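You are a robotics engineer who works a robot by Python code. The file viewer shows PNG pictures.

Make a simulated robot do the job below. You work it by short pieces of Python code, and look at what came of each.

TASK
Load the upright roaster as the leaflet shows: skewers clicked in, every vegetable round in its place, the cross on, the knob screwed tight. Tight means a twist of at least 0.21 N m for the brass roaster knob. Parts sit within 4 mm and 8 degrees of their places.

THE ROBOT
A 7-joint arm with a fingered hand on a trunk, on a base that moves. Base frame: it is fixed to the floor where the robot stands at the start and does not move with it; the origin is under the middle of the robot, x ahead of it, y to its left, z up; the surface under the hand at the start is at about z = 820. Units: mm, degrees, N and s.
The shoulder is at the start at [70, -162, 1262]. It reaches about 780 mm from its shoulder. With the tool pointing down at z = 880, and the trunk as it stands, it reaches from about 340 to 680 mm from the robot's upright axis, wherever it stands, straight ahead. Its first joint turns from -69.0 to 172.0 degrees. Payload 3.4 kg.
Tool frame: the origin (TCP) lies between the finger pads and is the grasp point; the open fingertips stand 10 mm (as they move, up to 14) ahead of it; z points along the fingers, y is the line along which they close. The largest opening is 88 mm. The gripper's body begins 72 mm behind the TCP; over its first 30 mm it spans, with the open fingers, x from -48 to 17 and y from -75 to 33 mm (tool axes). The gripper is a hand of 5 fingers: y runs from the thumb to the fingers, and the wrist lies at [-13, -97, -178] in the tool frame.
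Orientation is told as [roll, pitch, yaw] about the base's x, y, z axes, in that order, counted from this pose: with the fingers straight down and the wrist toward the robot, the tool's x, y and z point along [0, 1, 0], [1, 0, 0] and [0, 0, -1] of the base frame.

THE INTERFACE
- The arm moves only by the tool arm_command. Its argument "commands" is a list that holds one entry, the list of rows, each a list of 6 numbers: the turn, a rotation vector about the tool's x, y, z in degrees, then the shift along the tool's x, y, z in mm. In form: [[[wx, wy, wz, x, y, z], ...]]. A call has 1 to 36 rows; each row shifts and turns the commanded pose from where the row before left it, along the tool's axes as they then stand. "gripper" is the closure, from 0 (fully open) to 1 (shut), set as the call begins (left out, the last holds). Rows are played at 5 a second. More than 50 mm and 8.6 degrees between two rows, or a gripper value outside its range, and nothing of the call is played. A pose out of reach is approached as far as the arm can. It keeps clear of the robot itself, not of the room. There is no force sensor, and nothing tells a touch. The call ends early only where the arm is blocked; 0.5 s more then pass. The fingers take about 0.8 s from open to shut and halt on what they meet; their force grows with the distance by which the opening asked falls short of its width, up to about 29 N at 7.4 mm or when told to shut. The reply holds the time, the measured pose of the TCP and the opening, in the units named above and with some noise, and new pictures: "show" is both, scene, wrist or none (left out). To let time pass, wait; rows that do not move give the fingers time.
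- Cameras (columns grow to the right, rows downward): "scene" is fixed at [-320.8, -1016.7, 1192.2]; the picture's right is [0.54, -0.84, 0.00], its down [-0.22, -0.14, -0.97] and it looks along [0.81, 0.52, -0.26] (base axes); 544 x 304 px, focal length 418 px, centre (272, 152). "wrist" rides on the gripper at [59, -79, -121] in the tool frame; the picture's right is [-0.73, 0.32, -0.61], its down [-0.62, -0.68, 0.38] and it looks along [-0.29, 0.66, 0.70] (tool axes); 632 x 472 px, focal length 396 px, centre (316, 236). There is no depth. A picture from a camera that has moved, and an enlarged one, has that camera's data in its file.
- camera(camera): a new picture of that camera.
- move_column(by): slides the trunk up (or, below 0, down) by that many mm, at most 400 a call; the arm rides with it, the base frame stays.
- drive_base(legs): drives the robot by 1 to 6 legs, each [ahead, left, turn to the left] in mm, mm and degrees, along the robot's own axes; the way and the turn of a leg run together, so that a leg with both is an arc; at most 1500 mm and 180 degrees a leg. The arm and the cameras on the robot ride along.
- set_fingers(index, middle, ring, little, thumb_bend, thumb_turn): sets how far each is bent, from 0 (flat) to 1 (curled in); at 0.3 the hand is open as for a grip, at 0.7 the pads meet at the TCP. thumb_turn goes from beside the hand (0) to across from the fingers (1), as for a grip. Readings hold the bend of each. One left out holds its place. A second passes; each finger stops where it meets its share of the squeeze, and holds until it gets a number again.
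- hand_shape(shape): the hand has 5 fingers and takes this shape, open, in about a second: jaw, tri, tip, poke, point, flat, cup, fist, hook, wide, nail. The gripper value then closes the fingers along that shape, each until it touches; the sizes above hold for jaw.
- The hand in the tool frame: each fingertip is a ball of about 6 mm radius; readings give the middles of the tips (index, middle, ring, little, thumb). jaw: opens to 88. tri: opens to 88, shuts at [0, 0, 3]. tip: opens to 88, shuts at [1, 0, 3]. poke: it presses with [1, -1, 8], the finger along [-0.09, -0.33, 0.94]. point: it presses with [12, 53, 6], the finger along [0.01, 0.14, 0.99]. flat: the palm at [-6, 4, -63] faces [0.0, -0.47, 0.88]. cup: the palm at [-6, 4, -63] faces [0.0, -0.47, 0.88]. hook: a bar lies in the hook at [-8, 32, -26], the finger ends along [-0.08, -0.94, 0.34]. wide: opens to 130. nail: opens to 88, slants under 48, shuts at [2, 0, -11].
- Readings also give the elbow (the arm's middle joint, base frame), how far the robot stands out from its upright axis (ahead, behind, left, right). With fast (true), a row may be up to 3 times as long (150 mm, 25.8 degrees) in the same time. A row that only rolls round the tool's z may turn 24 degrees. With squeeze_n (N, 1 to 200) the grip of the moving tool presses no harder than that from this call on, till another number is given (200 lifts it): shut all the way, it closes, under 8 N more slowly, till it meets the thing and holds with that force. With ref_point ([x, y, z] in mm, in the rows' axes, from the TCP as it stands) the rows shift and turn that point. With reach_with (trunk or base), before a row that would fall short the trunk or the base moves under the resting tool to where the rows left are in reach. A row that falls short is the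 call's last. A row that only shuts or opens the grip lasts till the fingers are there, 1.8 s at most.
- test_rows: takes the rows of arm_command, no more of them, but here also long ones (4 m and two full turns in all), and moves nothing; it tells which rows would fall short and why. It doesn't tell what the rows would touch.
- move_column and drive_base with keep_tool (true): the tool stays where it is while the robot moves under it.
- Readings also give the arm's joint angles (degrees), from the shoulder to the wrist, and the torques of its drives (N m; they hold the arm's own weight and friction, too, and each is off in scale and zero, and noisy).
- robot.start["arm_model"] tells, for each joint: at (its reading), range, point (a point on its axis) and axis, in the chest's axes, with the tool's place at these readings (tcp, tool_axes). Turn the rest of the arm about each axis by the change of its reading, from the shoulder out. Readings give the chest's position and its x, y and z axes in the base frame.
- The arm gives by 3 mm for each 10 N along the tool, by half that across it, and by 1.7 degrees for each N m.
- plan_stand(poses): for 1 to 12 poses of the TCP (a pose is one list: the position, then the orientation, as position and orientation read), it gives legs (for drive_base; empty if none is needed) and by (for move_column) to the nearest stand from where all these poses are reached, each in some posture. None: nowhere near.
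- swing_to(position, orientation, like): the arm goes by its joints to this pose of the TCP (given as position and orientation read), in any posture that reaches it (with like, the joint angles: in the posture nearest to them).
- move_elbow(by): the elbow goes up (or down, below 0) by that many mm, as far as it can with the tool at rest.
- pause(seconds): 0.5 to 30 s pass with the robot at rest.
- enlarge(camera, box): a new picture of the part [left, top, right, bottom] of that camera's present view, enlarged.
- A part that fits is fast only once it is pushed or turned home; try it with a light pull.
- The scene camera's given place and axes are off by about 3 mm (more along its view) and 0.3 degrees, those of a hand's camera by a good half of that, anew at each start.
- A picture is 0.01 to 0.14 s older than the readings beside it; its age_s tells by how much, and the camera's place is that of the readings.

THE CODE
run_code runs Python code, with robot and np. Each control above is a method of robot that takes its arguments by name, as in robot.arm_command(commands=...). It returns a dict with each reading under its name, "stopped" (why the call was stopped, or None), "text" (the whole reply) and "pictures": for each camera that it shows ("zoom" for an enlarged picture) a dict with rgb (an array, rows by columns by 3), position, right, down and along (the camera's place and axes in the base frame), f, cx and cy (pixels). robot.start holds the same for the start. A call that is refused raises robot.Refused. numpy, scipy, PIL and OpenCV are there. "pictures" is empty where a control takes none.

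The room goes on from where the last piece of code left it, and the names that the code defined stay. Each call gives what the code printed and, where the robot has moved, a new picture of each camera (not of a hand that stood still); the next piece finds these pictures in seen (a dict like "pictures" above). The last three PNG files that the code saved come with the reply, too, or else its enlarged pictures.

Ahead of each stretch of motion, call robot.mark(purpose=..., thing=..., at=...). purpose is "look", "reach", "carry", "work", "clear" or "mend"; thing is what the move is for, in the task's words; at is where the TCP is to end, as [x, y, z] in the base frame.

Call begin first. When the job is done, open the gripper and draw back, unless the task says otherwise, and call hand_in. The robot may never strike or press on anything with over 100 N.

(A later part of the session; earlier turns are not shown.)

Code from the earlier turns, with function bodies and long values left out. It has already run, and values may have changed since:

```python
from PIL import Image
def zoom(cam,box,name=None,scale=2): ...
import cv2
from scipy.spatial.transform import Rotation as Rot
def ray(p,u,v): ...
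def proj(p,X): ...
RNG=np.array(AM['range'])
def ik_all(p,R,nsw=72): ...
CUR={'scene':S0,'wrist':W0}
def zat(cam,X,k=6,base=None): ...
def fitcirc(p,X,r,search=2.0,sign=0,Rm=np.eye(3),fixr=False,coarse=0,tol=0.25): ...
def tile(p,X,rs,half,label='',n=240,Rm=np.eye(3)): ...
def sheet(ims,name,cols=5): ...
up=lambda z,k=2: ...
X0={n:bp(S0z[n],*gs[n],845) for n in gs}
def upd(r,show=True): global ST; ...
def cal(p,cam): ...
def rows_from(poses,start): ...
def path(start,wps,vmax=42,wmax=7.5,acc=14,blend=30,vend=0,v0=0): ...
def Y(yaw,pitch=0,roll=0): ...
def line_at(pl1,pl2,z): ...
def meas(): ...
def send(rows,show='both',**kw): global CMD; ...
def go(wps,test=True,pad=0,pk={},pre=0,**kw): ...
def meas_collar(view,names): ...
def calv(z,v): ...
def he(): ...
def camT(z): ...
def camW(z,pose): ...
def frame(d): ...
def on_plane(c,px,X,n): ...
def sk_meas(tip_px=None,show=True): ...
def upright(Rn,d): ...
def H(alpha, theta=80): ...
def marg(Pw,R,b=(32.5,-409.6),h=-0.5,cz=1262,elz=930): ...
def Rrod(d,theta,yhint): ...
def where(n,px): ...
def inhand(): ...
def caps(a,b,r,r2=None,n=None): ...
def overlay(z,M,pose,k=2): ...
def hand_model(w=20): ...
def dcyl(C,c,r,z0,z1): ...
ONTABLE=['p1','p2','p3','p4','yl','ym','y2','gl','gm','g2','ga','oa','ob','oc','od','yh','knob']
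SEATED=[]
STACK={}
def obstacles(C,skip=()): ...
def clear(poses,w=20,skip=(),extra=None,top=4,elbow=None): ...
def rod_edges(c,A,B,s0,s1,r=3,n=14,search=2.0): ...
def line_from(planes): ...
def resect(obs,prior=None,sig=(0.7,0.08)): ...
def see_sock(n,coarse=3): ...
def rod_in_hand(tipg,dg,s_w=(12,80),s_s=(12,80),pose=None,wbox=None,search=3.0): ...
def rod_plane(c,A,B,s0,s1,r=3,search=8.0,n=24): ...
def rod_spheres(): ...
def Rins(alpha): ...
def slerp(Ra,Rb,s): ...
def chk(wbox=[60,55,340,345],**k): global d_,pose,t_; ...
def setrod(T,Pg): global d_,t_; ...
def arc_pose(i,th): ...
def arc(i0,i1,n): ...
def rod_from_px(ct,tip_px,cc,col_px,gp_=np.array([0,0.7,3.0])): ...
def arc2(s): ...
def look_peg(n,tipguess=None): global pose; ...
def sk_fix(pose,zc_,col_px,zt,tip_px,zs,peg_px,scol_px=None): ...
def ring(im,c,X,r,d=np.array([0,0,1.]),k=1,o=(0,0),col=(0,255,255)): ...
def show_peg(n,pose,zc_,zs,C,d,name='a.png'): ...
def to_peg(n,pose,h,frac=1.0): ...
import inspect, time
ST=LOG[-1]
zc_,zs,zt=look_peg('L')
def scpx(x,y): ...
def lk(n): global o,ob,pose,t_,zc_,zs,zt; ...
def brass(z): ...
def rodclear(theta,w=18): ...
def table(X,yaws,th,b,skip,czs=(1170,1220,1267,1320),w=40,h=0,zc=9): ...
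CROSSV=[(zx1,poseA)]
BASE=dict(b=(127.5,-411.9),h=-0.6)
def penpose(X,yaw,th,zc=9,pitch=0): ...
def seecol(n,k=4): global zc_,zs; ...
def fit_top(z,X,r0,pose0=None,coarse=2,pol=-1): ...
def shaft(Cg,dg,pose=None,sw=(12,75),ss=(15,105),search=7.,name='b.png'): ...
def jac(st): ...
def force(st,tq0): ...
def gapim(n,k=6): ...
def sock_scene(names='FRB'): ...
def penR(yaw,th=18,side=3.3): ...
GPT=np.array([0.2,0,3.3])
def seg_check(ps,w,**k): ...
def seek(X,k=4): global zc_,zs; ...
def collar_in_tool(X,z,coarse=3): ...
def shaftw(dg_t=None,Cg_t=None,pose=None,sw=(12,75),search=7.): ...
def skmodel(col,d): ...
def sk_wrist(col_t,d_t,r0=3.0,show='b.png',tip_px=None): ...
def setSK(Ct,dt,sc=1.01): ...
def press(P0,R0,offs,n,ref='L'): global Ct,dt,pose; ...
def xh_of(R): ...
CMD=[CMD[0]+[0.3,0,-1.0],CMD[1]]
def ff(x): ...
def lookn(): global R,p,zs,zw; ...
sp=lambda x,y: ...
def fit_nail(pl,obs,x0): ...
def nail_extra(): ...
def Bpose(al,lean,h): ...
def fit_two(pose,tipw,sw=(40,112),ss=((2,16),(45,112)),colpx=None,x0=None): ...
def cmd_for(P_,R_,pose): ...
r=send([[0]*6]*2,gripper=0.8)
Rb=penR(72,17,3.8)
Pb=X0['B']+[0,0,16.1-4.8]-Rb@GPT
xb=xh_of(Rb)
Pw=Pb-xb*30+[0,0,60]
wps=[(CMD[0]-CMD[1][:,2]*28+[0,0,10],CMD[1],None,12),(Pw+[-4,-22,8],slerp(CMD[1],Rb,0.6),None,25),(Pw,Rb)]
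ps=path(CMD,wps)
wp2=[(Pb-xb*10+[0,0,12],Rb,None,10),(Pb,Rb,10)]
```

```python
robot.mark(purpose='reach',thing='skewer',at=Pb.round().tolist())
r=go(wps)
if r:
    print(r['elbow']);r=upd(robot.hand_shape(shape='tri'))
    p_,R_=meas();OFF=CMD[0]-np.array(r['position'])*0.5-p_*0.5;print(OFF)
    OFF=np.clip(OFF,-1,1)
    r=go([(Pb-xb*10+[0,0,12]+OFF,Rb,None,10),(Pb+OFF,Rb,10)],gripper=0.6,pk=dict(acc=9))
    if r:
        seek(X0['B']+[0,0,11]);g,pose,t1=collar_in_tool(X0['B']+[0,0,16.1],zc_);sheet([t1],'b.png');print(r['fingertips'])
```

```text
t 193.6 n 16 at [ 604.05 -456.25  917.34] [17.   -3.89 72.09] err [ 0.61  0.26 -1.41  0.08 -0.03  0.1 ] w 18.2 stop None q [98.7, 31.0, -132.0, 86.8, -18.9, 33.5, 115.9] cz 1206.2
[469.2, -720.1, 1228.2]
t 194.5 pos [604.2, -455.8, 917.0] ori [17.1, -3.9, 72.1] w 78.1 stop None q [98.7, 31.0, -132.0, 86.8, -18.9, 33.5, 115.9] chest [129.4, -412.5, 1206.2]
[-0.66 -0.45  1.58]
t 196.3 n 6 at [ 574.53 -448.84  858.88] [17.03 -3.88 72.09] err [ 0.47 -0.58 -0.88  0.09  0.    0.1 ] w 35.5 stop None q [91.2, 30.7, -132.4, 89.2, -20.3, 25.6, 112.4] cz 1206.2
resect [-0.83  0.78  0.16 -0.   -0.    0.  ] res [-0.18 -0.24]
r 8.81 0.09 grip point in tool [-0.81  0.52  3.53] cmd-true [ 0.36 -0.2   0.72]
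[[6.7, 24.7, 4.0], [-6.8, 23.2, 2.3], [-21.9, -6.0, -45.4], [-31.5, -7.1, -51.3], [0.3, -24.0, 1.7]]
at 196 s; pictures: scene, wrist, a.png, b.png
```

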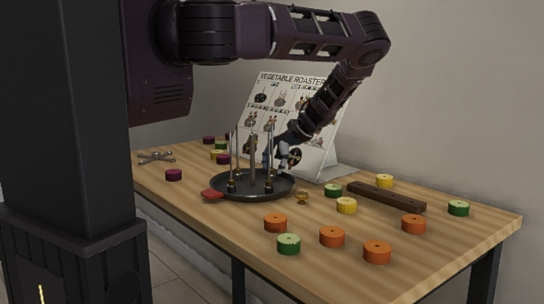

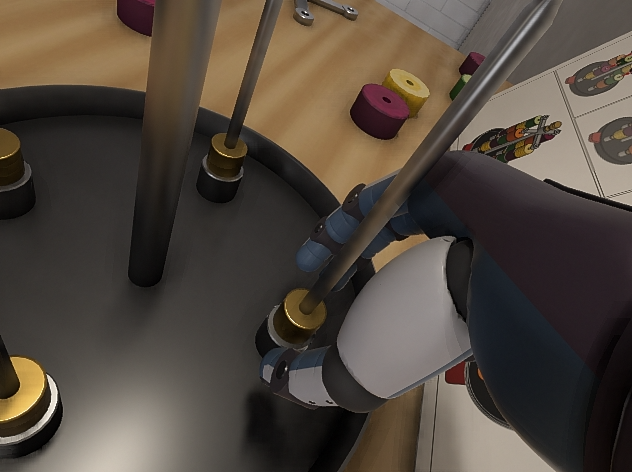

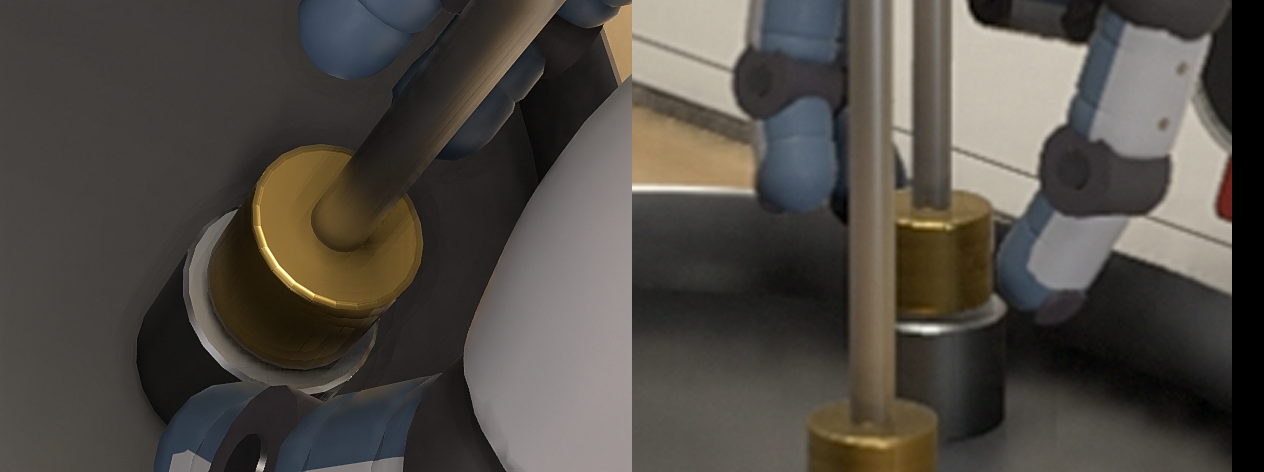

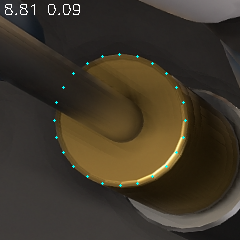

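```python
robot.mark(purpose='work',thing='skewer',at=(Pb-[0,0,1.5]).round().tolist())
dd=g-GPT-[0,0,0.2]
r=send([[0,0,0,*dd]]+[[0]*6]*6,gripper=1.0,squeeze_n=15);print(r['fingertips'])
PB0=CMD[0].copy();RB0=CMD[1].copy();TQ1=np.array(ST['joint torques']);g0B=gapim('B')
C,d=shaft(X0['B']+[0,0,16],[0.0,0.0,1],search=9,ss=(25,110))
r=send(rows_from([(PB0+np.array(a,float),RB0) for a in((-0.4,0,-1.5),(-1.1,0,-3.5),(-1.8,0,-5.5))],CMD));print(r['fingertips'],force(ST,TQ1)[0]);g1B=gapim('B')
C,d=shaft(X0['B']+[0,0,16],[0.0,0.0,1],search=9,ss=(25,110));sheet([g0B,g1B],'a.png')
```

```text
t 198.3 n 7 at [ 574.81 -447.61  859.46] [17.11 -3.86 72.13] err [-0.34  0.44 -0.01  0.09  0.09  0.14] w 8.6 stop None q [91.0, 30.6, -132.2, 88.9, -20.2, 25.7, 112.3] cz 1206.2
[[9.1, 8.7, 4.2], [-7.2, 9.8, 3.1], [-21.4, -5.5, -50.6], [-29.1, -7.0, -56.4], [0.6, -13.7, 1.4]]
w (array([-1.11, -2.86,  3.09]), 0.26) s (array([-1.37, -4.32,  3.  ]), 0.25) ang 25.0 C [ 574.6  -447.28  860.35] tilt [ 0.62 -1.95] theta 15.9 side 2.2
t 199.3 n 3 at [ 574.68 -447.61  856.81] [16.83 -4.03 72.03] err [ 1.34  0.44  2.84  0.17 -0.23  0.02] w 8.3 stop None q [90.5, 30.6, -132.0, 88.6, -20.2, 25.5, 112.0] cz 1205.6
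[[9.1, 9.2, 4.1], [-8.0, 8.8, 3.0], [-20.8, -3.9, -53.5], [-31.1, -5.3, -59.6], [0.6, -13.7, 1.4]] [-1.72 -0.89 -6.87]
w (array([-0.34, -0.2 ,  3.  ]), 0.27) s (array([0.4 , 0.28, 3.  ]), 0.24) ang 26.0 C [ 574.89 -445.97  860.38] tilt [-0.34 -0.31] theta 17.1 side 3.6
at 199 s; pictures: scene, wrist, b.png, a.png
```

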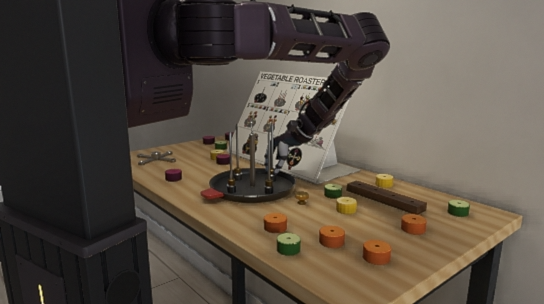

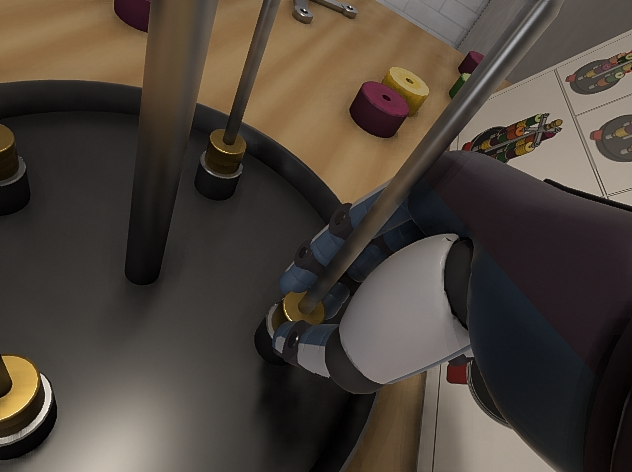

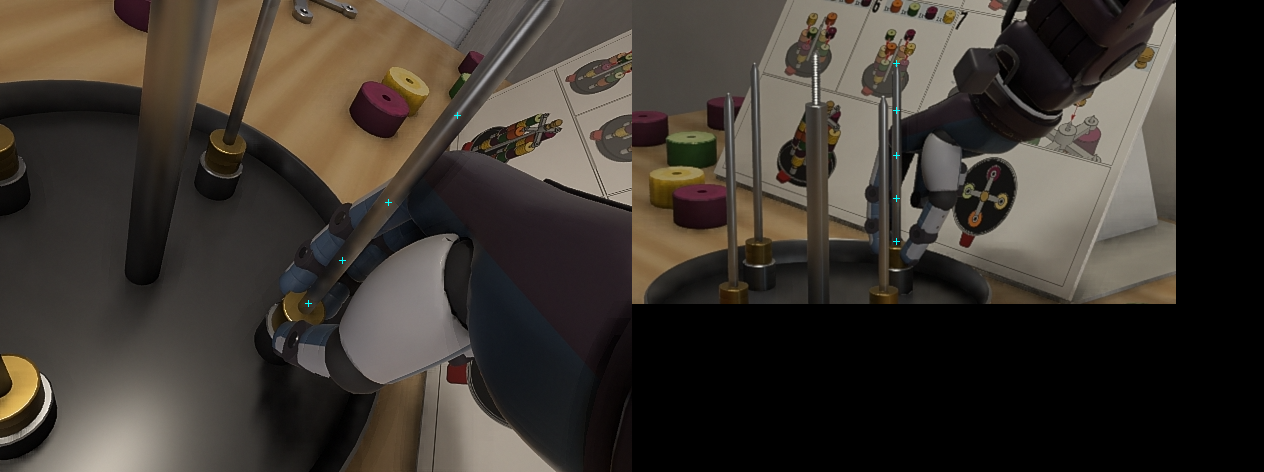

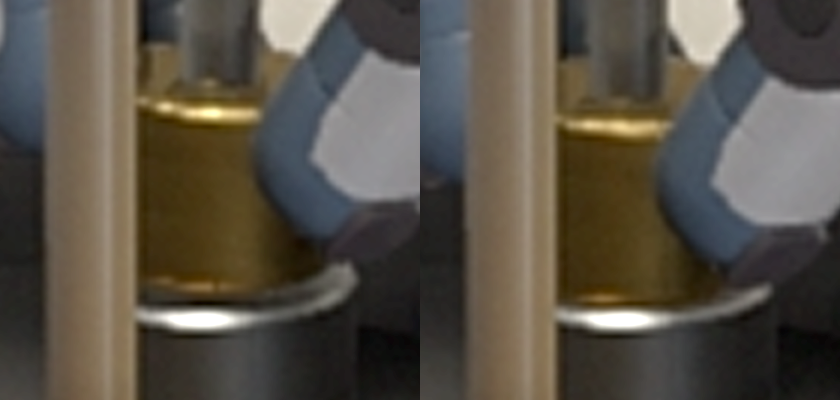

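```python
r=send(rows_from([(PB0+np.array(a,float),RB0) for a in((-2.6,0,-8),(-2.6,0,-8),(-1.6,0,-5),(-0.4,0,-1.5),(0.4,0,1.2))],CMD));print(r['fingertips'],force(ST,TQ1)[0]);g2B=gapim('B')
sheet([g0B,g1B,g2B],'a.png')
```

```text
t 200.8 n 5 at [ 574.68 -447.28  858.05] [17.06 -3.77 72.11] err [-0.86  0.77 -2.62 -0.01  0.07  0.12] w 8.3 stop None q [90.9, 30.6, -132.3, 88.7, -20.1, 25.7, 112.2] cz 1205.7
[[7.4, 9.9, 3.4], [-8.0, 8.8, 3.0], [-20.8, -3.9, -53.5], [-31.1, -5.3, -59.6], [0.6, -13.7, 1.4]] [ 0.41 -0.36  3.36]
at 201 s; pictures: scene, wrist, a.png
```

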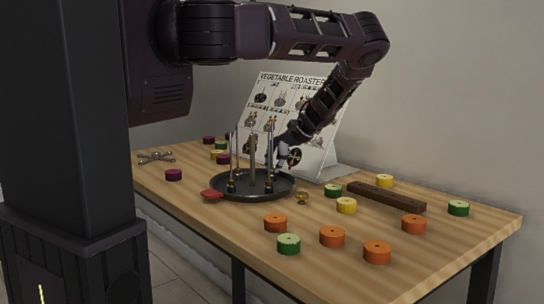

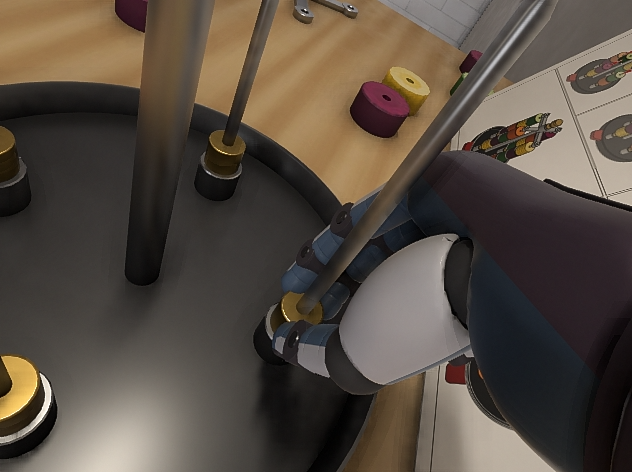

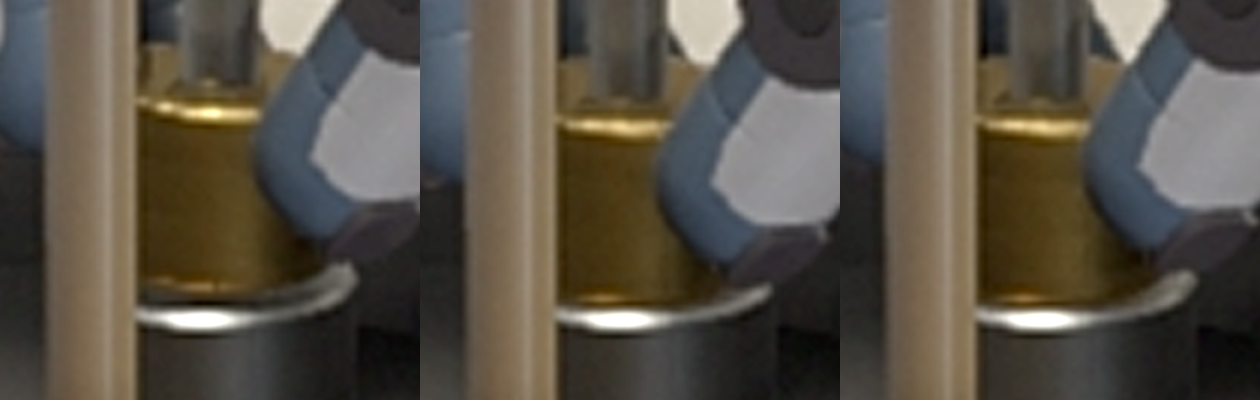

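```python
print(ONTABLE);print({k:X0[k].round(1) for k in X0})
def marg2(Pw,R,b,h,cz):
    Rb=Rot.from_euler('z',h,degrees=True).as_matrix()
    o=ik_all(Rb.T@(Pw-np.array([b[0],b[1],cz])),Rb.T@R,48)
    if o is None: return -99
    Q,el=o;m=np.minimum(Q-RNG[:,0],RNG[:,1]-Q).min(1)
    m=np.where((el[:,2]+cz>940)&((el[:,1]<-130)|(el[:,0]>260)),m,-50);m=np.minimum(m,Q[:,3]-25);m=np.where(Q[:,5]<15,m,-50)
    return m.max()
def best_yaw(X,b,h,cz,yaws=range(-60,121,20)):
    ms=[marg2(np.array(X,float),Y(y),b,h,cz) for y in yaws];i=int(np.argmax(ms));return round(ms[i]),list(yaws)[i]
for cz in(1207,1260,1320):
    print(cz,{n:best_yaw(np.r_[X0[n][:2],840],BASE['b'],BASE['h'],cz) for n in('p1','p2','ym','y2','gm','g2','ga','oa','ob','oc','od','yl')})
    print('   ',{n:(best_yaw(np.r_[X0[n][:2],1012],BASE['b'],BASE['h'],cz),best_yaw(np.r_[X0[n][:2],930],BASE['b'],BASE['h'],cz)) for n in'FLBR'})
```

```text
['p1', 'p2', 'p3', 'p4', 'yl', 'ym', 'y2', 'gl', 'gm', 'g2', 'ga', 'oa', 'ob', 'oc', 'od', 'yh', 'knob']
{'p1': array([ 450.3, -203.1,  844.9]), 'p2': array([ 644.4, -222.6,  844.9]), 'yl': array([ 675.5, -171.1,  844.9]), 'gl': array([ 777. , -103. ,  844.9]), 'p3': array([814.7, -14.7, 844.9]), 'p4': array([907.4, -44.2, 844.9]), 'gm': array([ 572.5, -626.7,  844.9]), 'ym': array([ 503.9, -690.3,  844.9]), 'y2': array([ 716. , -707.9,  844.9]), 'g2': array([ 623.6, -905.8,  844.9]), 'od': array([ 486.4, -843.6,  844.9]), 'oa': array([ 340.5, -604.1,  844.9]), 'ga': array([ 275.9, -673.3,  844.9]), 'ob': array([ 346.8, -727.2,  844.9]), 'oc': array([ 334.7, -819. ,  844.9]), 'F': array([ 447.6, -407.6,  844.4]), 'L': array([ 530.4, -364.4,  844.4]), 'B': array([ 573.7, -447.3,  844.4]), 'R': array([ 490.8, -490.5,  844.4]), 'cross': array([567.4,  -4.9, 840.9]), 'tip': array([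 510.6, -427.4,  997.9]), 'sh': array([ 511. , -427. ,  964.9]), 'knob': array([ 488.4, -583.9,  844.6]), 'kt0': array([ 588.1, -813.6,  977.1]), 'kc0': array([ 587.8, -813.6,  855. ]), 'kt1': array([ 603. , -765.8,  977.1]), 'kc1': array([ 603., -766.,  855.]), 'kt2': array([ 618.1, -718.1,  977.1]), 'kc2': array([ 618. , -718.3,  855. ]), 'kt3': array([ 633.1, -670.6,  977.1]), 'kc3': array([ 633.2, -670.6,  855. ]), 'ptip': array([ 428.2, -298.8,  853. ]), 'p2old': array([ 562. , -245.8,  844.9]), 'pcol': array([ 573. , -390.6,  835.6]), 'yh': array([ 878.7, -109.5,  845. ]), 'ptipold': array([ 559.1, -268.6,  853.4]), 'ptipold2': array([ 574.5, -272.3,  853.9])}
1207 {'p1': (26, 80), 'p2': (20, 60), 'ym': (38, 80), 'y2': (47, 0), 'gm': (45, 60), 'g2': (48, -20), 'ga': (14, 120), 'oa': (15, 120), 'ob': (30, 100), 'oc': (28, 20), 'od': (42, 20), 'yl': (3, 40)}
    {'F': ((20, 120), (24, 120)), 'L': ((35, 100), (37, 100)), 'B': ((34, 80), (37, 80)), 'R': ((25, 120), (28, 120))}
1260 {'p1': (26, 80), 'p2': (17, 40), 'ym': (46, 60), 'y2': (41, -20), 'gm': (53, 60), 'g2': (42, -40), 'ga': (23, 120), 'oa': (24, 120), 'ob': (36, 100), 'oc': (29, 0), 'od': (55, 20), 'yl': (-99, -60)}
    {'F': ((22, 120), (29, 120)), 'L': ((37, 100), (40, 100)), 'B': ((35, 80), (42, 80)), 'R': ((27, 120), (31, 120))}
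1320 {'p1': (24, 80), 'p2': (9, 40), 'ym': (50, 40), 'y2': (29, -20), 'gm': (56, 40), 'g2': (27, -40), 'ga': (35, 120), 'oa': (35, 120), 'ob': (42, 60), 'oc': (32, -20), 'od': (58, 0), 'yl': (-99, -60)}
    {'F': ((27, 120), (37, 120)), 'L': ((38, 100), (43, 100)), 'B': ((39, 80), (46, 80)), 'R': ((30, 120), (37, 100))}
at 201 s; pictures: none, as the robot has not moved
```

```python
yaws=list(range(-40,121,20));print('   ',yaws)
for cz in(1290,1340):
    print(cz)
    for n in('p1','p2','ym','y2','gm','g2','ga','oa','ob','oc','od'):
        print(n,[round(min(marg2(np.r_[X0[n][:2],z_],Y(y),BASE['b'],BASE['h'],cz) for z_ in(840,900))) for y in yaws])
    for n in'FLBR':
        print(n,[round(min(marg2(np.r_[X0[n][:2],z_],Y(y),BASE['b'],BASE['h'],cz) for z_ in(930,1030))) for y in yaws])
```

```text
[-40, -20, 0, 20, 40, 60, 80, 100, 120]
1290
p1 [-13, -10, -4, 3, 13, 23, 25, 23, 18]
p2 [-99, -99, 3, 10, 14, 13, -99, -99, -99]
ym [5, 18, 21, 27, 34, 41, 38, 29, 20]
y2 [26, 38, 34, 24, 1, -99, -99, -99, -99]
gm [7, 16, 29, 33, 40, 48, 38, 27, 19]
g2 [35, 31, 18, -99, -99, -99, -99, -99, -99]
ga [-99, -2, 2, 5, 9, 13, 15, 17, 18]
oa [-99, -99, -99, 0, 3, 7, 12, 15, 18]
ob [3, 5, 9, 15, 21, 26, 30, 28, 21]
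oc [14, 18, 24, 21, 14, 14, 21, 24, 13]
od [30, 36, 35, 36, 41, 28, 17, 7, 0]
F [-6, -3, -1, -99, -99, 1, 8, 15, 23]
L [7, 7, 10, 15, 18, 22, 29, 38, 32]
B [6, 8, 13, 18, 21, 28, 36, 33, 23]
R [-2, 0, -99, -2, 2, 8, 15, 23, 27]
1340
p1 [-50, -50, -2, 5, 15, 22, 23, 20, 14]
p2 [-99, -99, -99, -6, -5, -99, -99, -99, -99]
ym [10, 21, 30, 35, 42, 50, 37, 28, 21]
y2 [19, 22, 18, -1, -99, -99, -99, -99, -99]
gm [9, 19, 33, 42, 48, 49, 37, 26, 13]
g2 [19, 12, -99, -99, -99, -99, -99, -99, -99]
ga [7, 9, 12, 15, 19, 22, 13, 26, 27]
oa [8, 7, 8, 10, 13, 17, 21, 24, 27]
ob [13, 15, 19, 21, 21, 23, 37, 37, 31]
oc [23, 27, 27, 21, 19, 17, 20, 25, 21]
od [35, 44, 50, 47, 35, 21, 2, -99, -99]
F [-2, -3, 3, 2, 2, 6, 12, 19, 27]
L [4, 6, 8, 15, 22, 26, 33, 39, 32]
B [6, 8, 14, 22, 25, 31, 40, 36, 26]
R [-2, -1, 2, 3, 7, 12, 20, 27, 30]
at 201 s; pictures: none, as the robot has not moved
```

```python
import itertools
def stand_score(b,h,cz,rs,yw_r,yw_t,detail=False):
    D={}
    for n in rs:
        D[n]=max((min(marg2(np.r_[X0[n][:2],z_],Y(y+h),b,h,cz) for z_ in(840,)),y+h) for y in yw_r)
    for n in'FLBR':
        D[n]=max((min(marg2(np.r_[X0[n][:2],z_],Y(y+h),b,h,cz) for z_ in(1020,)),y+h) for y in yw_t)
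    return {k:(round(v[0]),v[1]) for k,v in D.items()} if detail else min(v[0] for v in D.values())
RA=('p1','p2','ym','y2','gm','g2','ga','ob','oc','od');res=[]
t0=time.time()
for bx,by,cz in itertools.product((30,60,90),(-440,-410,-370),(1170,1210,1250)):
    res.append((round(stand_score((bx,by),0,cz,RA,(-10,20,50,80),(30,55,80))),bx,by,cz))
res.sort(reverse=True);print(res[:8],time.time()-t0)
for s,bx,by,cz in res[:3]:print(bx,by,cz,stand_score((bx,by),0,cz,RA,(-10,20,50,80),(30,55,80),True))
```

```text
[(13, 90, -410, 1250), (13, 90, -410, 1210), (13, 60, -410, 1170), (11, 90, -370, 1210), (11, 90, -370, 1170), (9, 90, -410, 1170), (9, 90, -440, 1210), (8, 60, -410, 1210)] 1.5734491348266602
90 -410 1250 {'p1': (26, 80), 'p2': (13, 50), 'ym': (48, 50), 'y2': (31, -10), 'gm': (52, 50), 'g2': (22, -10), 'ga': (22, 80), 'ob': (38, 80), 'oc': (32, 20), 'od': (54, 20), 'F': (14, 80), 'L': (36, 80), 'B': (39, 80), 'R': (22, 80)}
90 -410 1210 {'p1': (27, 80), 'p2': (17, 50), 'ym': (42, 50), 'y2': (39, -10), 'gm': (50, 50), 'g2': (31, -10), 'ga': (15, 80), 'ob': (30, 80), 'oc': (31, 20), 'od': (54, 20), 'F': (13, 80), 'L': (35, 80), 'B': (37, 80), 'R': (21, 80)}
60 -410 1170 {'p1': (27, 80), 'p2': (14, 50), 'ym': (43, 50), 'y2': (32, -10), 'gm': (47, 50), 'g2': (26, -10), 'ga': (13, 80), 'ob': (31, 80), 'oc': (29, 50), 'od': (50, 20), 'F': (20, 80), 'L': (39, 80), 'B': (37, 55), 'R': (29, 80)}
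at 201 s; pictures: none, as the robot has not moved
```

```python
RAD={'p':23,'o':23,'y':21.7,'g':21.5}
def check_rounds(names,name='a.png'):
    ts=[]
    for n in names:
        z=zat('scene',X0[n],6)
        if z is None:continue
        c=cal(z,'scene');o=(proj(c,X0[n]-[0,0,8])*1.5-[120,80]).astype(int).clip(0);im=up(z,1.5)[o[1]:o[1]+160,o[0]:o[0]+240].copy()
        ring(im,c,X0[n],RAD.get(n[0],17),k=1.5,o=o);cv2.drawMarker(im,tuple(int(round(v)) for v in proj(c,X0[n])*1.5-o),(0,255,255),0,5);cv2.putText(im,n,(3,14),0,0.5,(255,255,255),1);ts.append(im)
    sheet(ts,name,5)
check_rounds(['gm','ym','od','p1','p2','oc','y2','g2','ga','ob','oa','yl','gl','p3','knob'])
```

```text
at 201 s; pictures: a.png
```

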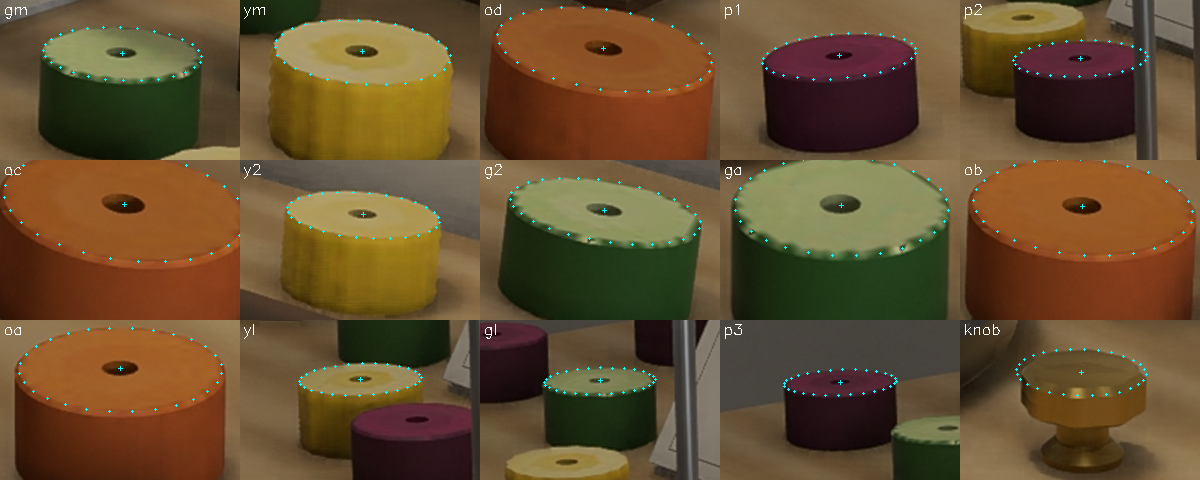

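```python
robot.mark(purpose='clear',thing='skewer',at=(PB0+[0,0,75]).round().tolist())
r=send([[0]*6],gripper=0.55)
z0=ST['chest position'][2];p0=meas()[0]
r=upd(robot.move_column(by=75));CUR['wrist']=robot.camera(camera='wrist')['pictures']['wrist']
CMD=[CMD[0]+[0,0,75],CMD[1]];print(meas()[0]-CMD[0])
OFF=np.zeros(3);GZ=np.array([0.3,0,3.0]);DEP=8.5
def gpose(n,yaw):
    R=Y(yaw);return X0[n]-[0,0,DEP]-R@GZ,R
Pg,Rg=gpose('gm',55)
wps=[(CMD[0]-xb*22+[0,-22,0],CMD[1],None,15),(Pg+[0,10,45],Rg,None,30),(Pg,Rg,16)]
ps=path(CMD,wps);seg_check(ps,60,top=5);print(robot.test_rows(commands=[rows_from(ps,CMD)])['text'])
```

```text
t 202.4 n 1 at [ 574.84 -448.39  859.58] [17.09 -3.85 72.12] err [-0.7  -0.34 -1.09  0.07  0.07  0.12] w 39.8 stop None q [91.1, 30.5, -132.2, 88.7, -20.1, 25.8, 112.3] cz 1206.2
t 203.9 pos [576.7, -448.3, 934.8] ori [17.1, -3.8, 72.1] w 39.8 stop None q [91.4, 30.7, -132.2, 89.0, -20.3, 25.9, 112.6] chest [127.9, -413.9, 1279.6]
[ 0.93 -0.33 -0.2 ]
n 9 margin [42, 40, 48, 50, 54]
[('gm', (6.4, 7, (0, -36, 2))), ('table', (9.9, 8, (7, 36, 3))), ('skB', (16.3, 0, (8, 28, -51))), ('ym', (24.3, 8, (0, -40, -14))), ('rackbar', (32.0, 8, (-35, 15, -36)))]
every row is in reach
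fingertips at the last pose, as now bent (base frame): [[582.0, -602.0, 836.0], [594.0, -610.0, 836.0], [587.0, -644.0, 885.0], [594.0, -650.0, 891.0], [558.0, -649.0, 837.0]]
at 204 s; pictures: scene, wrist
```

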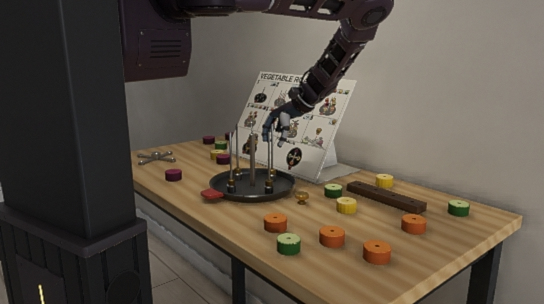

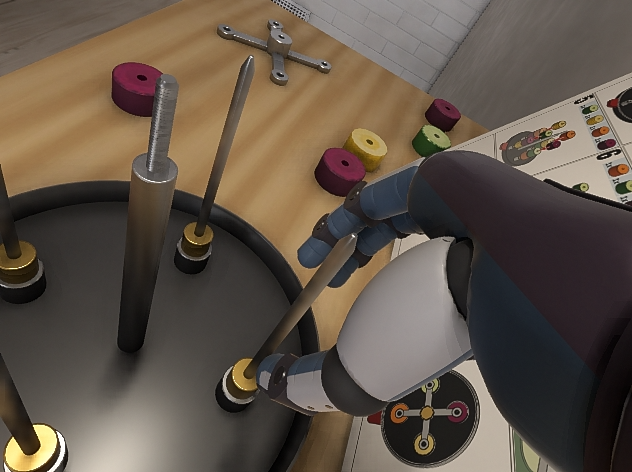

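```python
TIP={n:X0[n]+[0,0,136.4] for n in'FLBR'}
ob_=[see_sock(k)[0] for k in'LB'];pose=resect(ob_);ts=[]
for n in'FLBR':
    z=zat('scene',TIP[n],6);c=cal(z,'scene');o=(proj(c,TIP[n])*4-[80,80]).astype(int);im=up(z,4)[o[1]:o[1]+240,o[0]:o[0]+160].copy();ring(im,c,TIP[n],1.2,k=4,o=o);ts.append(im)
for X in(TIP['L'],TIP['B'],X0['tip']):
    z=zat('wrist',X,6,camW(CUR['wrist'],pose));c=camW(z,pose);o=(proj(c,X)-[80,80]).astype(int);im=z['rgb'][o[1]:o[1]+240,o[0]:o[0]+160].copy();ring(im,c,X,1.2,o=o);ts.append(im)
sheet(ts,'a.png',7)
CROSSV.append((zoom('wrist',[205,5,340,106]),pose))
print(clear(path(CMD,wps,vmax=6,wmax=1),40,top=3))
```

```text
resect [-0.88 -0.24 -0.42 -0.    0.02 -0.02] res [ 0.38  0.06 -0.63  0.02]
[('gm', (-3.6, 32, (0, -26, 2))), ('table', (9.9, 33, (7, 26, 3))), ('skB', (9.9, 3, (7, 26, 3)))]
at 204 s; pictures: a.png
```

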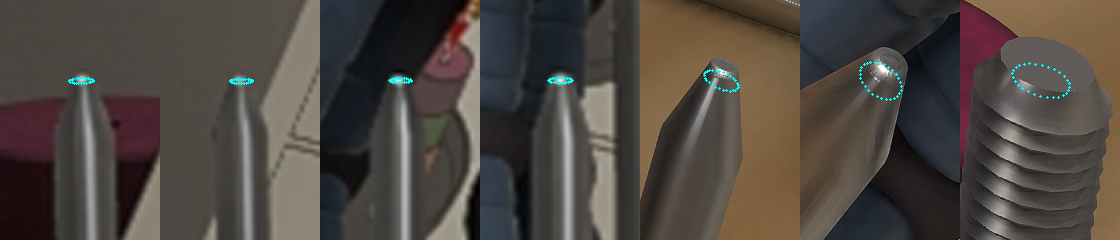

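```python
TIP={n:X0[n]+[0,0,137.2] for n in'FLBR'}
def hole_px(Xt,k=4,coarse=4):
    """top hole of a round near the tool point Xt; gives its pixel and the zoom"""
    cT=camT(CUR['wrist']);z=zat('wrist',Xt,k,cT);c=camT(z);Rm=np.array([[1,0,0],[0,-1,0],[0,0,-1.]]).T
    X,r_,e=fitcirc(c,Xt,4.15,1.2,1,Rm=Rm,coarse=coarse);return z,proj(c,X),X,r_,e,tile(c,X,r_,26,'%.2f %.2f'%(r_,e),Rm=Rm)
def at_round(n):
    global pose,HT
    p,R=meas();z,px,X,r_,e,t=hole_px(R.T@(X0[n]-p))
    o_,d_=ray(camT(z),*px);zt=(R.T@(X0[n]-p))[2];HT=o_+d_*(zt-o_[2])/d_[2]
    print(n,'hole in tool',HT,'r %.2f e %.2f'%(r_,e));return t
robot.mark(purpose='reach',thing='green vegetable round',at=Pg.round().tolist())
r=go(wps,gripper=0.3)
if r:
    print(r['fingertips'],r['elbow']);sheet([at_round('gm')],'a.png')
```

```text
t 206.5 n 9 at [ 573.51 -627.56  839.19] [ 0.09  0.14 55.07] err [ 0.71 -0.74 -0.22 -0.07  0.16  0.07] w 60.5 stop None q [80.4, 51.2, -134.3, 89.6, -28.5, 6.6, 101.2] cz 1279.2
[[6.3, 37.6, 2.6], [-6.8, 38.3, 3.3], [-20.8, -6.4, -46.5], [-30.3, -7.2, -52.3], [0.0, -37.4, 2.6]] [399.4, -804.2, 1223.1]
gm hole in tool [ 1.09  1.23 -5.72] r 4.21 e 0.01
at 207 s; pictures: scene, wrist, a.png
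```

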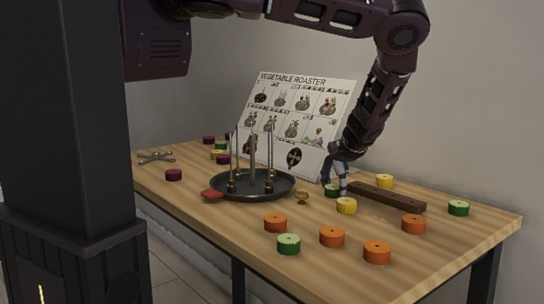

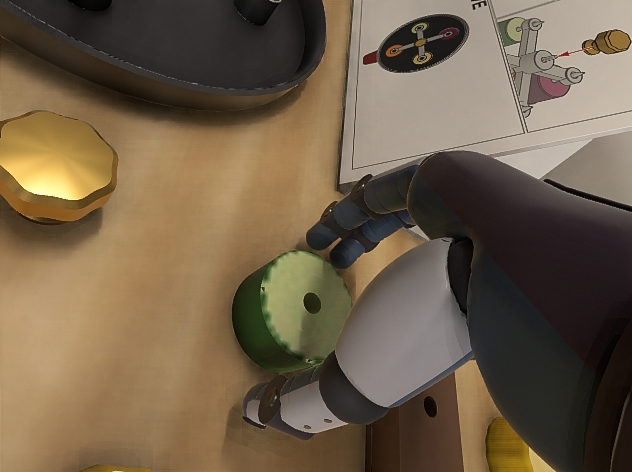

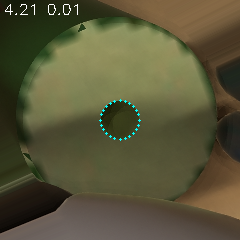

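```python
KNOBV=[(zoom('wrist',[0,100,170,227]),meas())]
robot.mark(purpose='carry',thing='green vegetable round',at=(TIP['B']-[0,0,52]).round().tolist())
def grip(n,nrow=6):
    global HT
    r=send([[0,0,0,HT[0]-0.3,HT[1],0]]+[[0]*6]*nrow,gripper=1.0,squeeze_n=8)
    z,px,X,r_,e,t=hole_px(np.array([0.3,0,HT[2]]));o_,d_=ray(camT(z),*px);HT=o_+d_*(HT[2]-o_[2])/d_[2]
    print(r['fingertips'],'hole',HT,'r %.2f e %.2f'%(r_,e));return t
sheet([grip('gm')],'a.png')
def rmodel(Ht,r_=23): 
    return np.array([np.r_[Ht+[ (r_-8)*np.cos(a),(r_-8)*np.sin(a),zz],8] for a in np.linspace(0,6.28,10,endpoint=False) for zz in(6,18)])
def carry_plan(n,s,yaw,via=None,zt=1024):
    R=Y(yaw);Pt=TIP[s]+[0,0,24+6]-R@HT+OFF;P0=CMD[0]
    u=(P0-Pt)*[1,1,0];L=np.linalg.norm(u);u/=L
    wps=[(P0+[0,0,45],CMD[1],22,25)]
    if via is not None:wps+=[(np.array(v,float),slerp(CMD[1],R,k),None,50) for v,k in via]
    wps+=[(np.r_[(Pt+u*min(L*0.55,120))[:2],zt],slerp(CMD[1],R,0.8),None,45),(np.r_[(Pt+u*4)[:2],zt],R,None,12),(Pt,R,12)]
    ONTABLE[:]=[k for k in ONTABLE if k!=n]
    print(clear(path(CMD,wps,vmax=8,wmax=1.5)[3:],46,extra=rmodel(HT),top=5));return wps
wps=carry_plan('gm','B',70);ps=path(CMD,wps);print(len(ps),robot.test_rows(commands=[rows_from(ps,CMD)])['text'])
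```

```text
t 208.4 n 7 at [ 573.37 -625.67  839.07] [ 0.03  0.09 55.09] err [ 0.52 -0.3  -0.34 -0.06  0.08  0.09] w 35.9 stop None q [80.8, 50.9, -134.7, 89.9, -28.4, 6.2, 101.5] cz 1279.2
[[7.3, 23.3, 3.2], [-6.8, 23.1, 2.9], [-20.7, -5.1, -49.8], [-30.8, -6.9, -55.0], [0.1, -26.5, 1.9]] hole [ 0.26 -0.62 -5.72] r 4.21 e 0.02
[('skB', (8.7, 31, (4, -14, 12))), ('post', (40.1, 31, (15, 0, 12))), ('rackbar', (52.3, 0, (-14, 0, 12))), ('table', (53.7, 0, (-11, -9, 12))), ('leaflet', (59.3, 0, (-7, 33, -10)))]
11 every row is in reach
fingertips at the last pose, as now bent (base frame): [[575.0, -423.0, 1002.0], [589.0, -428.0, 1002.0], [592.0, -460.0, 1055.0], [600.0, -464.0, 1060.0], [565.0, -471.0, 1003.0]]
at 208 s; pictures: scene, wrist, a.png
```

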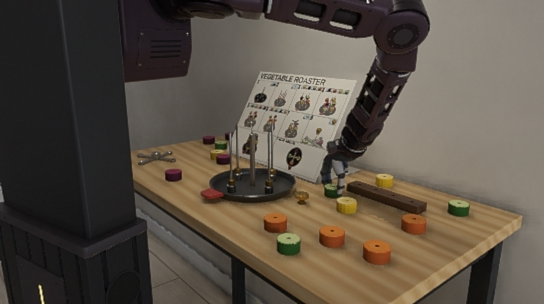

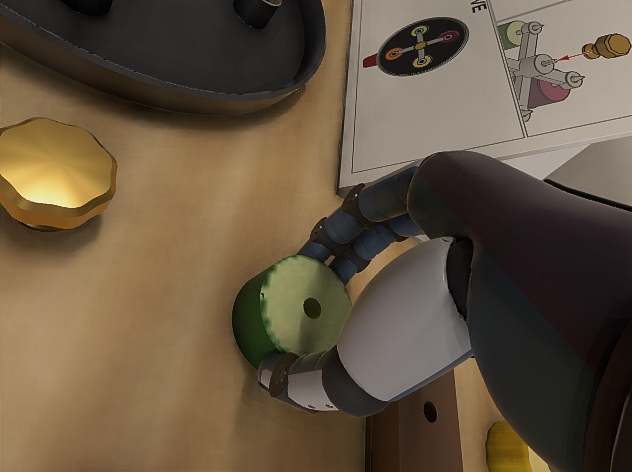

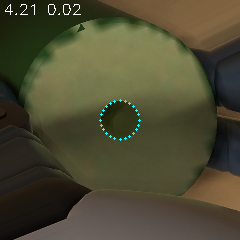

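```python
def over(s,refs=None,name='a.png'):
    """where the held round's hole is against the tip of skewer s"""
    global HT,pose
    z,px,X,r_,e,t=hole_px(HT,coarse=3);o_,d_=ray(camT(z),*px);HT=o_+d_*(HT[2]-o_[2])/d_[2]
    p,R=meas();base=camW(CUR['wrist'],(p,R));obs=[];ts=[t]
    for k in (refs or []):
        X_=X0[k]+([0,0,15.1] if not STACK.get(k) else [0,0,15.1+24*STACK[k]]) if k in 'FLBR' and len(k)==1 else X0[k]
        zz=zat('wrist',X_,5,base)
        if zz is None:continue
        c=camW(zz,(p,R))
        if k in 'FLBR' and len(k)==1:
            cc,rr,ee=fitcirc(c,X_,8.8,1.0,-1,coarse=3) if not STACK.get(k) else fitcirc(c,X_,RAD[TOP[k]]-0.5,1.5,0,coarse=3)
        elif k=='sh':cc,rr,ee=fitcirc(c,X_,6.3,1.0,0,coarse=3)
        else:cc,rr,ee=fitcirc(c,X_,4.15,1.2,1,coarse=3)
        ts.append(tile(c,cc,rr,26,'%s %.2f %.2f'%(k,rr,ee)))
        if ee<0.15:obs.append((zz,proj(c,cc),X_,1.5))
    pose=resect(obs) if obs else (p,R);p,R=pose
    Hb=p+R@(HT+[0,0,24]);print('hole in tool',HT,'r %.2f'%r_,'bottom-tip',Hb-TIP[s])
    zs=zat('scene',TIP[s]+[0,0,10],6);c=cal(zs,'scene');o=(proj(c,TIP[s]+[0,0,10])*2-[240,160]).astype(int).clip(0);im=up(zs,2)[o[1]:o[1]+320,o[0]:o[0]+480].copy();im=np.clip(im.astype(float)**0.8*3.4,0,255).astype(np.uint8)
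    ring(im,c,Hb,CURR,R[:,2],2,o);ring(im,c,Hb+[0,0,24],CURR,R[:,2],2,o);cv2.drawMarker(im,tuple(int(round(v)) for v in proj(c,Hb)*2-o),(255,0,0),0,7)
    top=np.zeros((320,240*len(ts),3),np.uint8);top[:240]=np.hstack(ts);Image.fromarray(np.hstack([im,top])).save(name)
    return Hb-TIP[s]
TOP={};CURR=21.5
r=go(wps)
if r:
    print(r['fingertips'],r['elbow']);eB=over('B',['p1','p2','L'])
```

```text
t 211.3 n 11 at [ 575.13 -447.26 1006.22] [ 0.18 -0.1  70.04] err [ 0.99 -0.5   0.37  0.15  0.14  0.04] w 35.8 stop None q [114.0, 25.4, -146.6, 110.7, -70.8, 4.2, 169.6] cz 1284.3
[[7.3, 23.3, 3.2], [-7.1, 22.5, 3.5], [-20.6, -3.1, -55.2], [-30.2, -5.5, -59.1], [0.1, -26.5, 1.9]] [462.8, -693.6, 1376.7]
resect [-0.93 -0.02 -0.09  0.01  0.03 -0.03] res [ 0.39 -0.14  0.1   0.24 -0.72 -0.14]
hole in tool [ 0.28 -0.61 -5.72] r 4.22 bottom-tip [-0.01 -0.45  6.29]
at 211 s; pictures: scene, wrist, a.png
```

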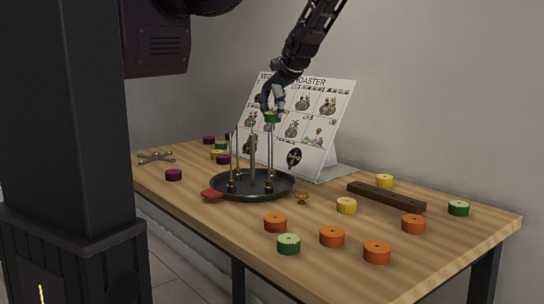

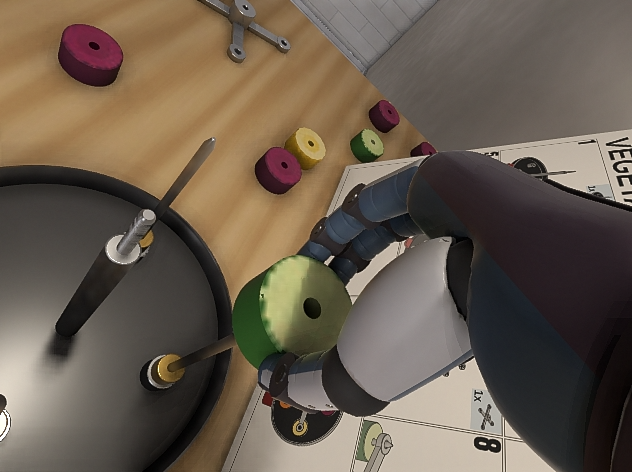

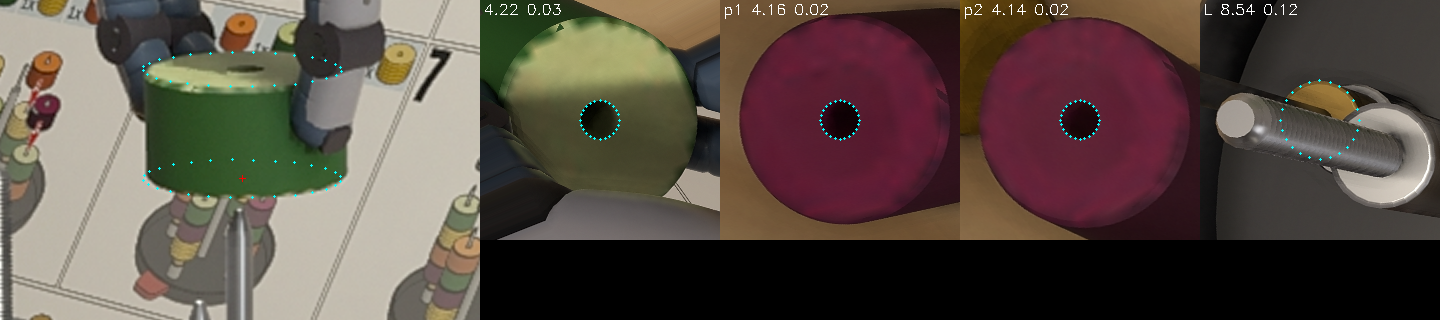

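```python
def thread(s,e,adj=(0,0),name='a.png'):
    global TQ1
    TQ1=np.array(ST['joint torques']);lay=STACK.get(s,0)
    rest=X0[s][2]+15.1+24*lay                      # where the round's bottom will lie
    bottom=TIP[s][2]+e[2];down=min(e[2]+24+48,bottom-rest-1.0)
    P0=CMD[0]+[-e[0]+adj[0],-e[1]+adj[1],0];zs_=[3,8,15]
    while zs_[-1]<down-14:zs_.append(zs_[-1]+min(17,(down-zs_[-1])/2+3))
    zs_+=[(zs_[-1]+2*down)/3,down] if down-zs_[-1]>8 else [down]
    rows=rows_from([(P0-[0,0,z_],CMD[1]) for z_ in zs_],CMD)
    t=robot.test_rows(commands=[rows])['text']
    if not t.startswith('every'):print(t);return None
    r=send(rows);print('down',down,'left to slide',bottom-down-rest,'F',force(ST,TQ1)[0],r['fingertips'],r['elbow']);return r
r=thread('B',eB,(-0.3,0.4))
def look_at(s,name='a.png'):
    zs=zat('scene',X0[s]+[0,0,75],4);zw=zoom('wrist',[200,200,460,394]);sheet([up(zs,1.55)[:,130:730],zw['rgb']],name)
look_at('B')
```

```text
would fall short: row 5 (row 5: joint 3, 7 at its end (1 is at the shoulder); short by 10.0 mm and 1.0 degrees; another posture of the arm reaches the last pose; with reach_with the robot looks for a place from which the rows are in reach)
fingertips at the last pose, as now bent (base frame): [[575.0, -422.0, 924.0], [588.0, -428.0, 924.0], [592.0, -457.0, 982.0], [601.0, -461.0, 986.0], [565.0, -471.0, 925.0]]
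at 211 s; pictures: scene, wrist, a.png
```

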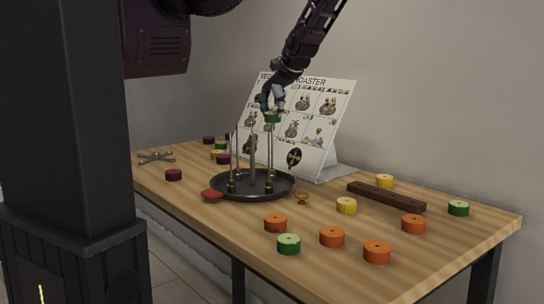

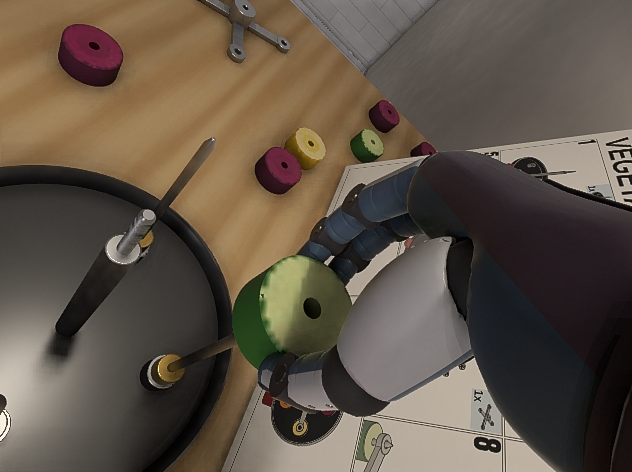

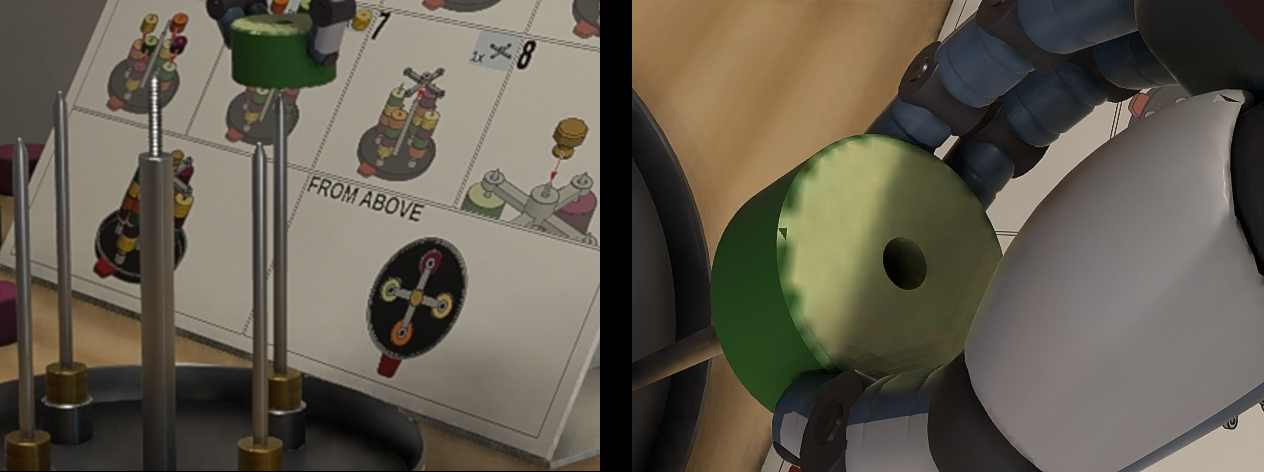

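```python
def thread_rows(s,e,adj=(0,0),dyaw=0):
    lay=STACK.get(s,0);rest=X0[s][2]+15.1+24*lay
    bottom=TIP[s][2]+e[2];down=min(e[2]+24+48,bottom-rest-1.0)
    P0=CMD[0]+[-e[0]+adj[0],-e[1]+adj[1],0];zs_=[3,8,15]
    while zs_[-1]<down-14:zs_.append(zs_[-1]+min(17,(down-zs_[-1])/2+3))
    zs_+=[(zs_[-1]+2*down)/3,down] if down-zs_[-1]>8 else [down]
    ps=[]
    for z_ in zs_:
        Rz=Rot.from_euler('z',dyaw*z_/down,degrees=True).as_matrix()@CMD[1];ps.append((P0+CMD[1]@HT-Rz@HT-[0,0,z_],Rz))
    return rows_from(ps,CMD),down,bottom-down-rest
for dy in(10,20,30,-15):
    rows,dn,sl=thread_rows('B',eB,(-0.3,0.4),dy);print(dy,robot.test_rows(commands=[rows])['text'].split('\n')[0])
```

```text
10 every row is in reach
20 every row is in reach
30 every row is in reach
-15 would fall short: row 3, 4, 5, 6, 8 (row 3: joint 3, 7 at its end (1 is at the shoulder); short by 8.0 mm and 2.0 degrees; another posture of the arm reaches the last pose; with reach_with the robot looks for a place from which the rows are in reach)
at 211 s; pictures: scene, wrist
```

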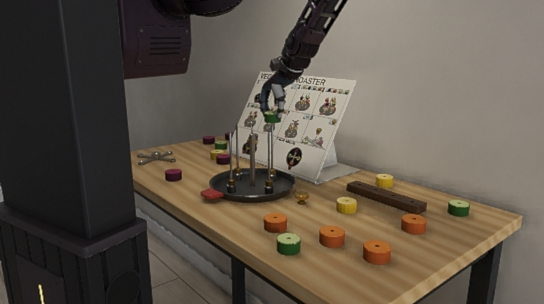

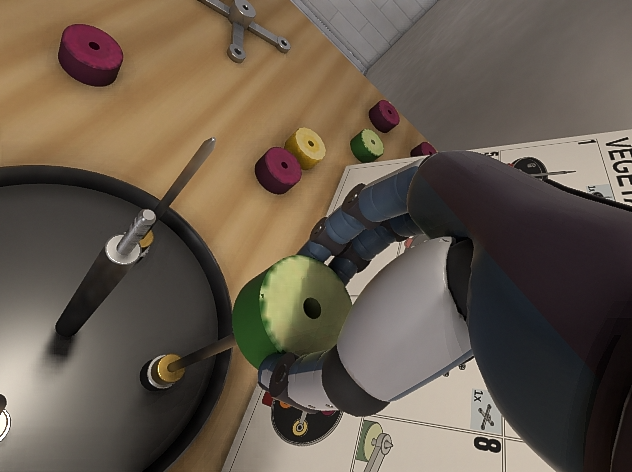

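```python
def thread(s,e,adj=(0,0),dyaw=0):
    global TQ1
    TQ1=np.array(ST['joint torques']);rows,dn,sl=thread_rows(s,e,adj,dyaw)
    t=robot.test_rows(commands=[rows])['text']
    if not t.startswith('every'):print(t);return None
    r=send(rows);print('down %.0f left to slide %.0f'%(dn,sl),'F',force(ST,TQ1)[0],r['fingertips'],r['elbow']);return r
r=thread('B',eB,(-0.3,0.4),20);look_at('B')
```

```text
t 213.3 n 8 at [ 574.36 -446.03  927.11] [ 0.14 -0.25 90.21] err [ 0.7  -0.26 -0.46  0.25  0.14  0.21] w 35.7 stop None q [85.4, 33.0, -120.2, 93.9, -61.8, 28.3, 126.2] cz 1284.3
down 78 left to slide 50 F [-2.25 -0.57  3.99] [[7.3, 23.3, 3.2], [-7.1, 22.5, 3.5], [-20.6, -3.1, -55.2], [-30.2, -5.5, -59.1], [1.8, -25.8, 2.1]] [462.7, -724.0, 1246.8]
at 213 s; pictures: scene, wrist, a.png
```

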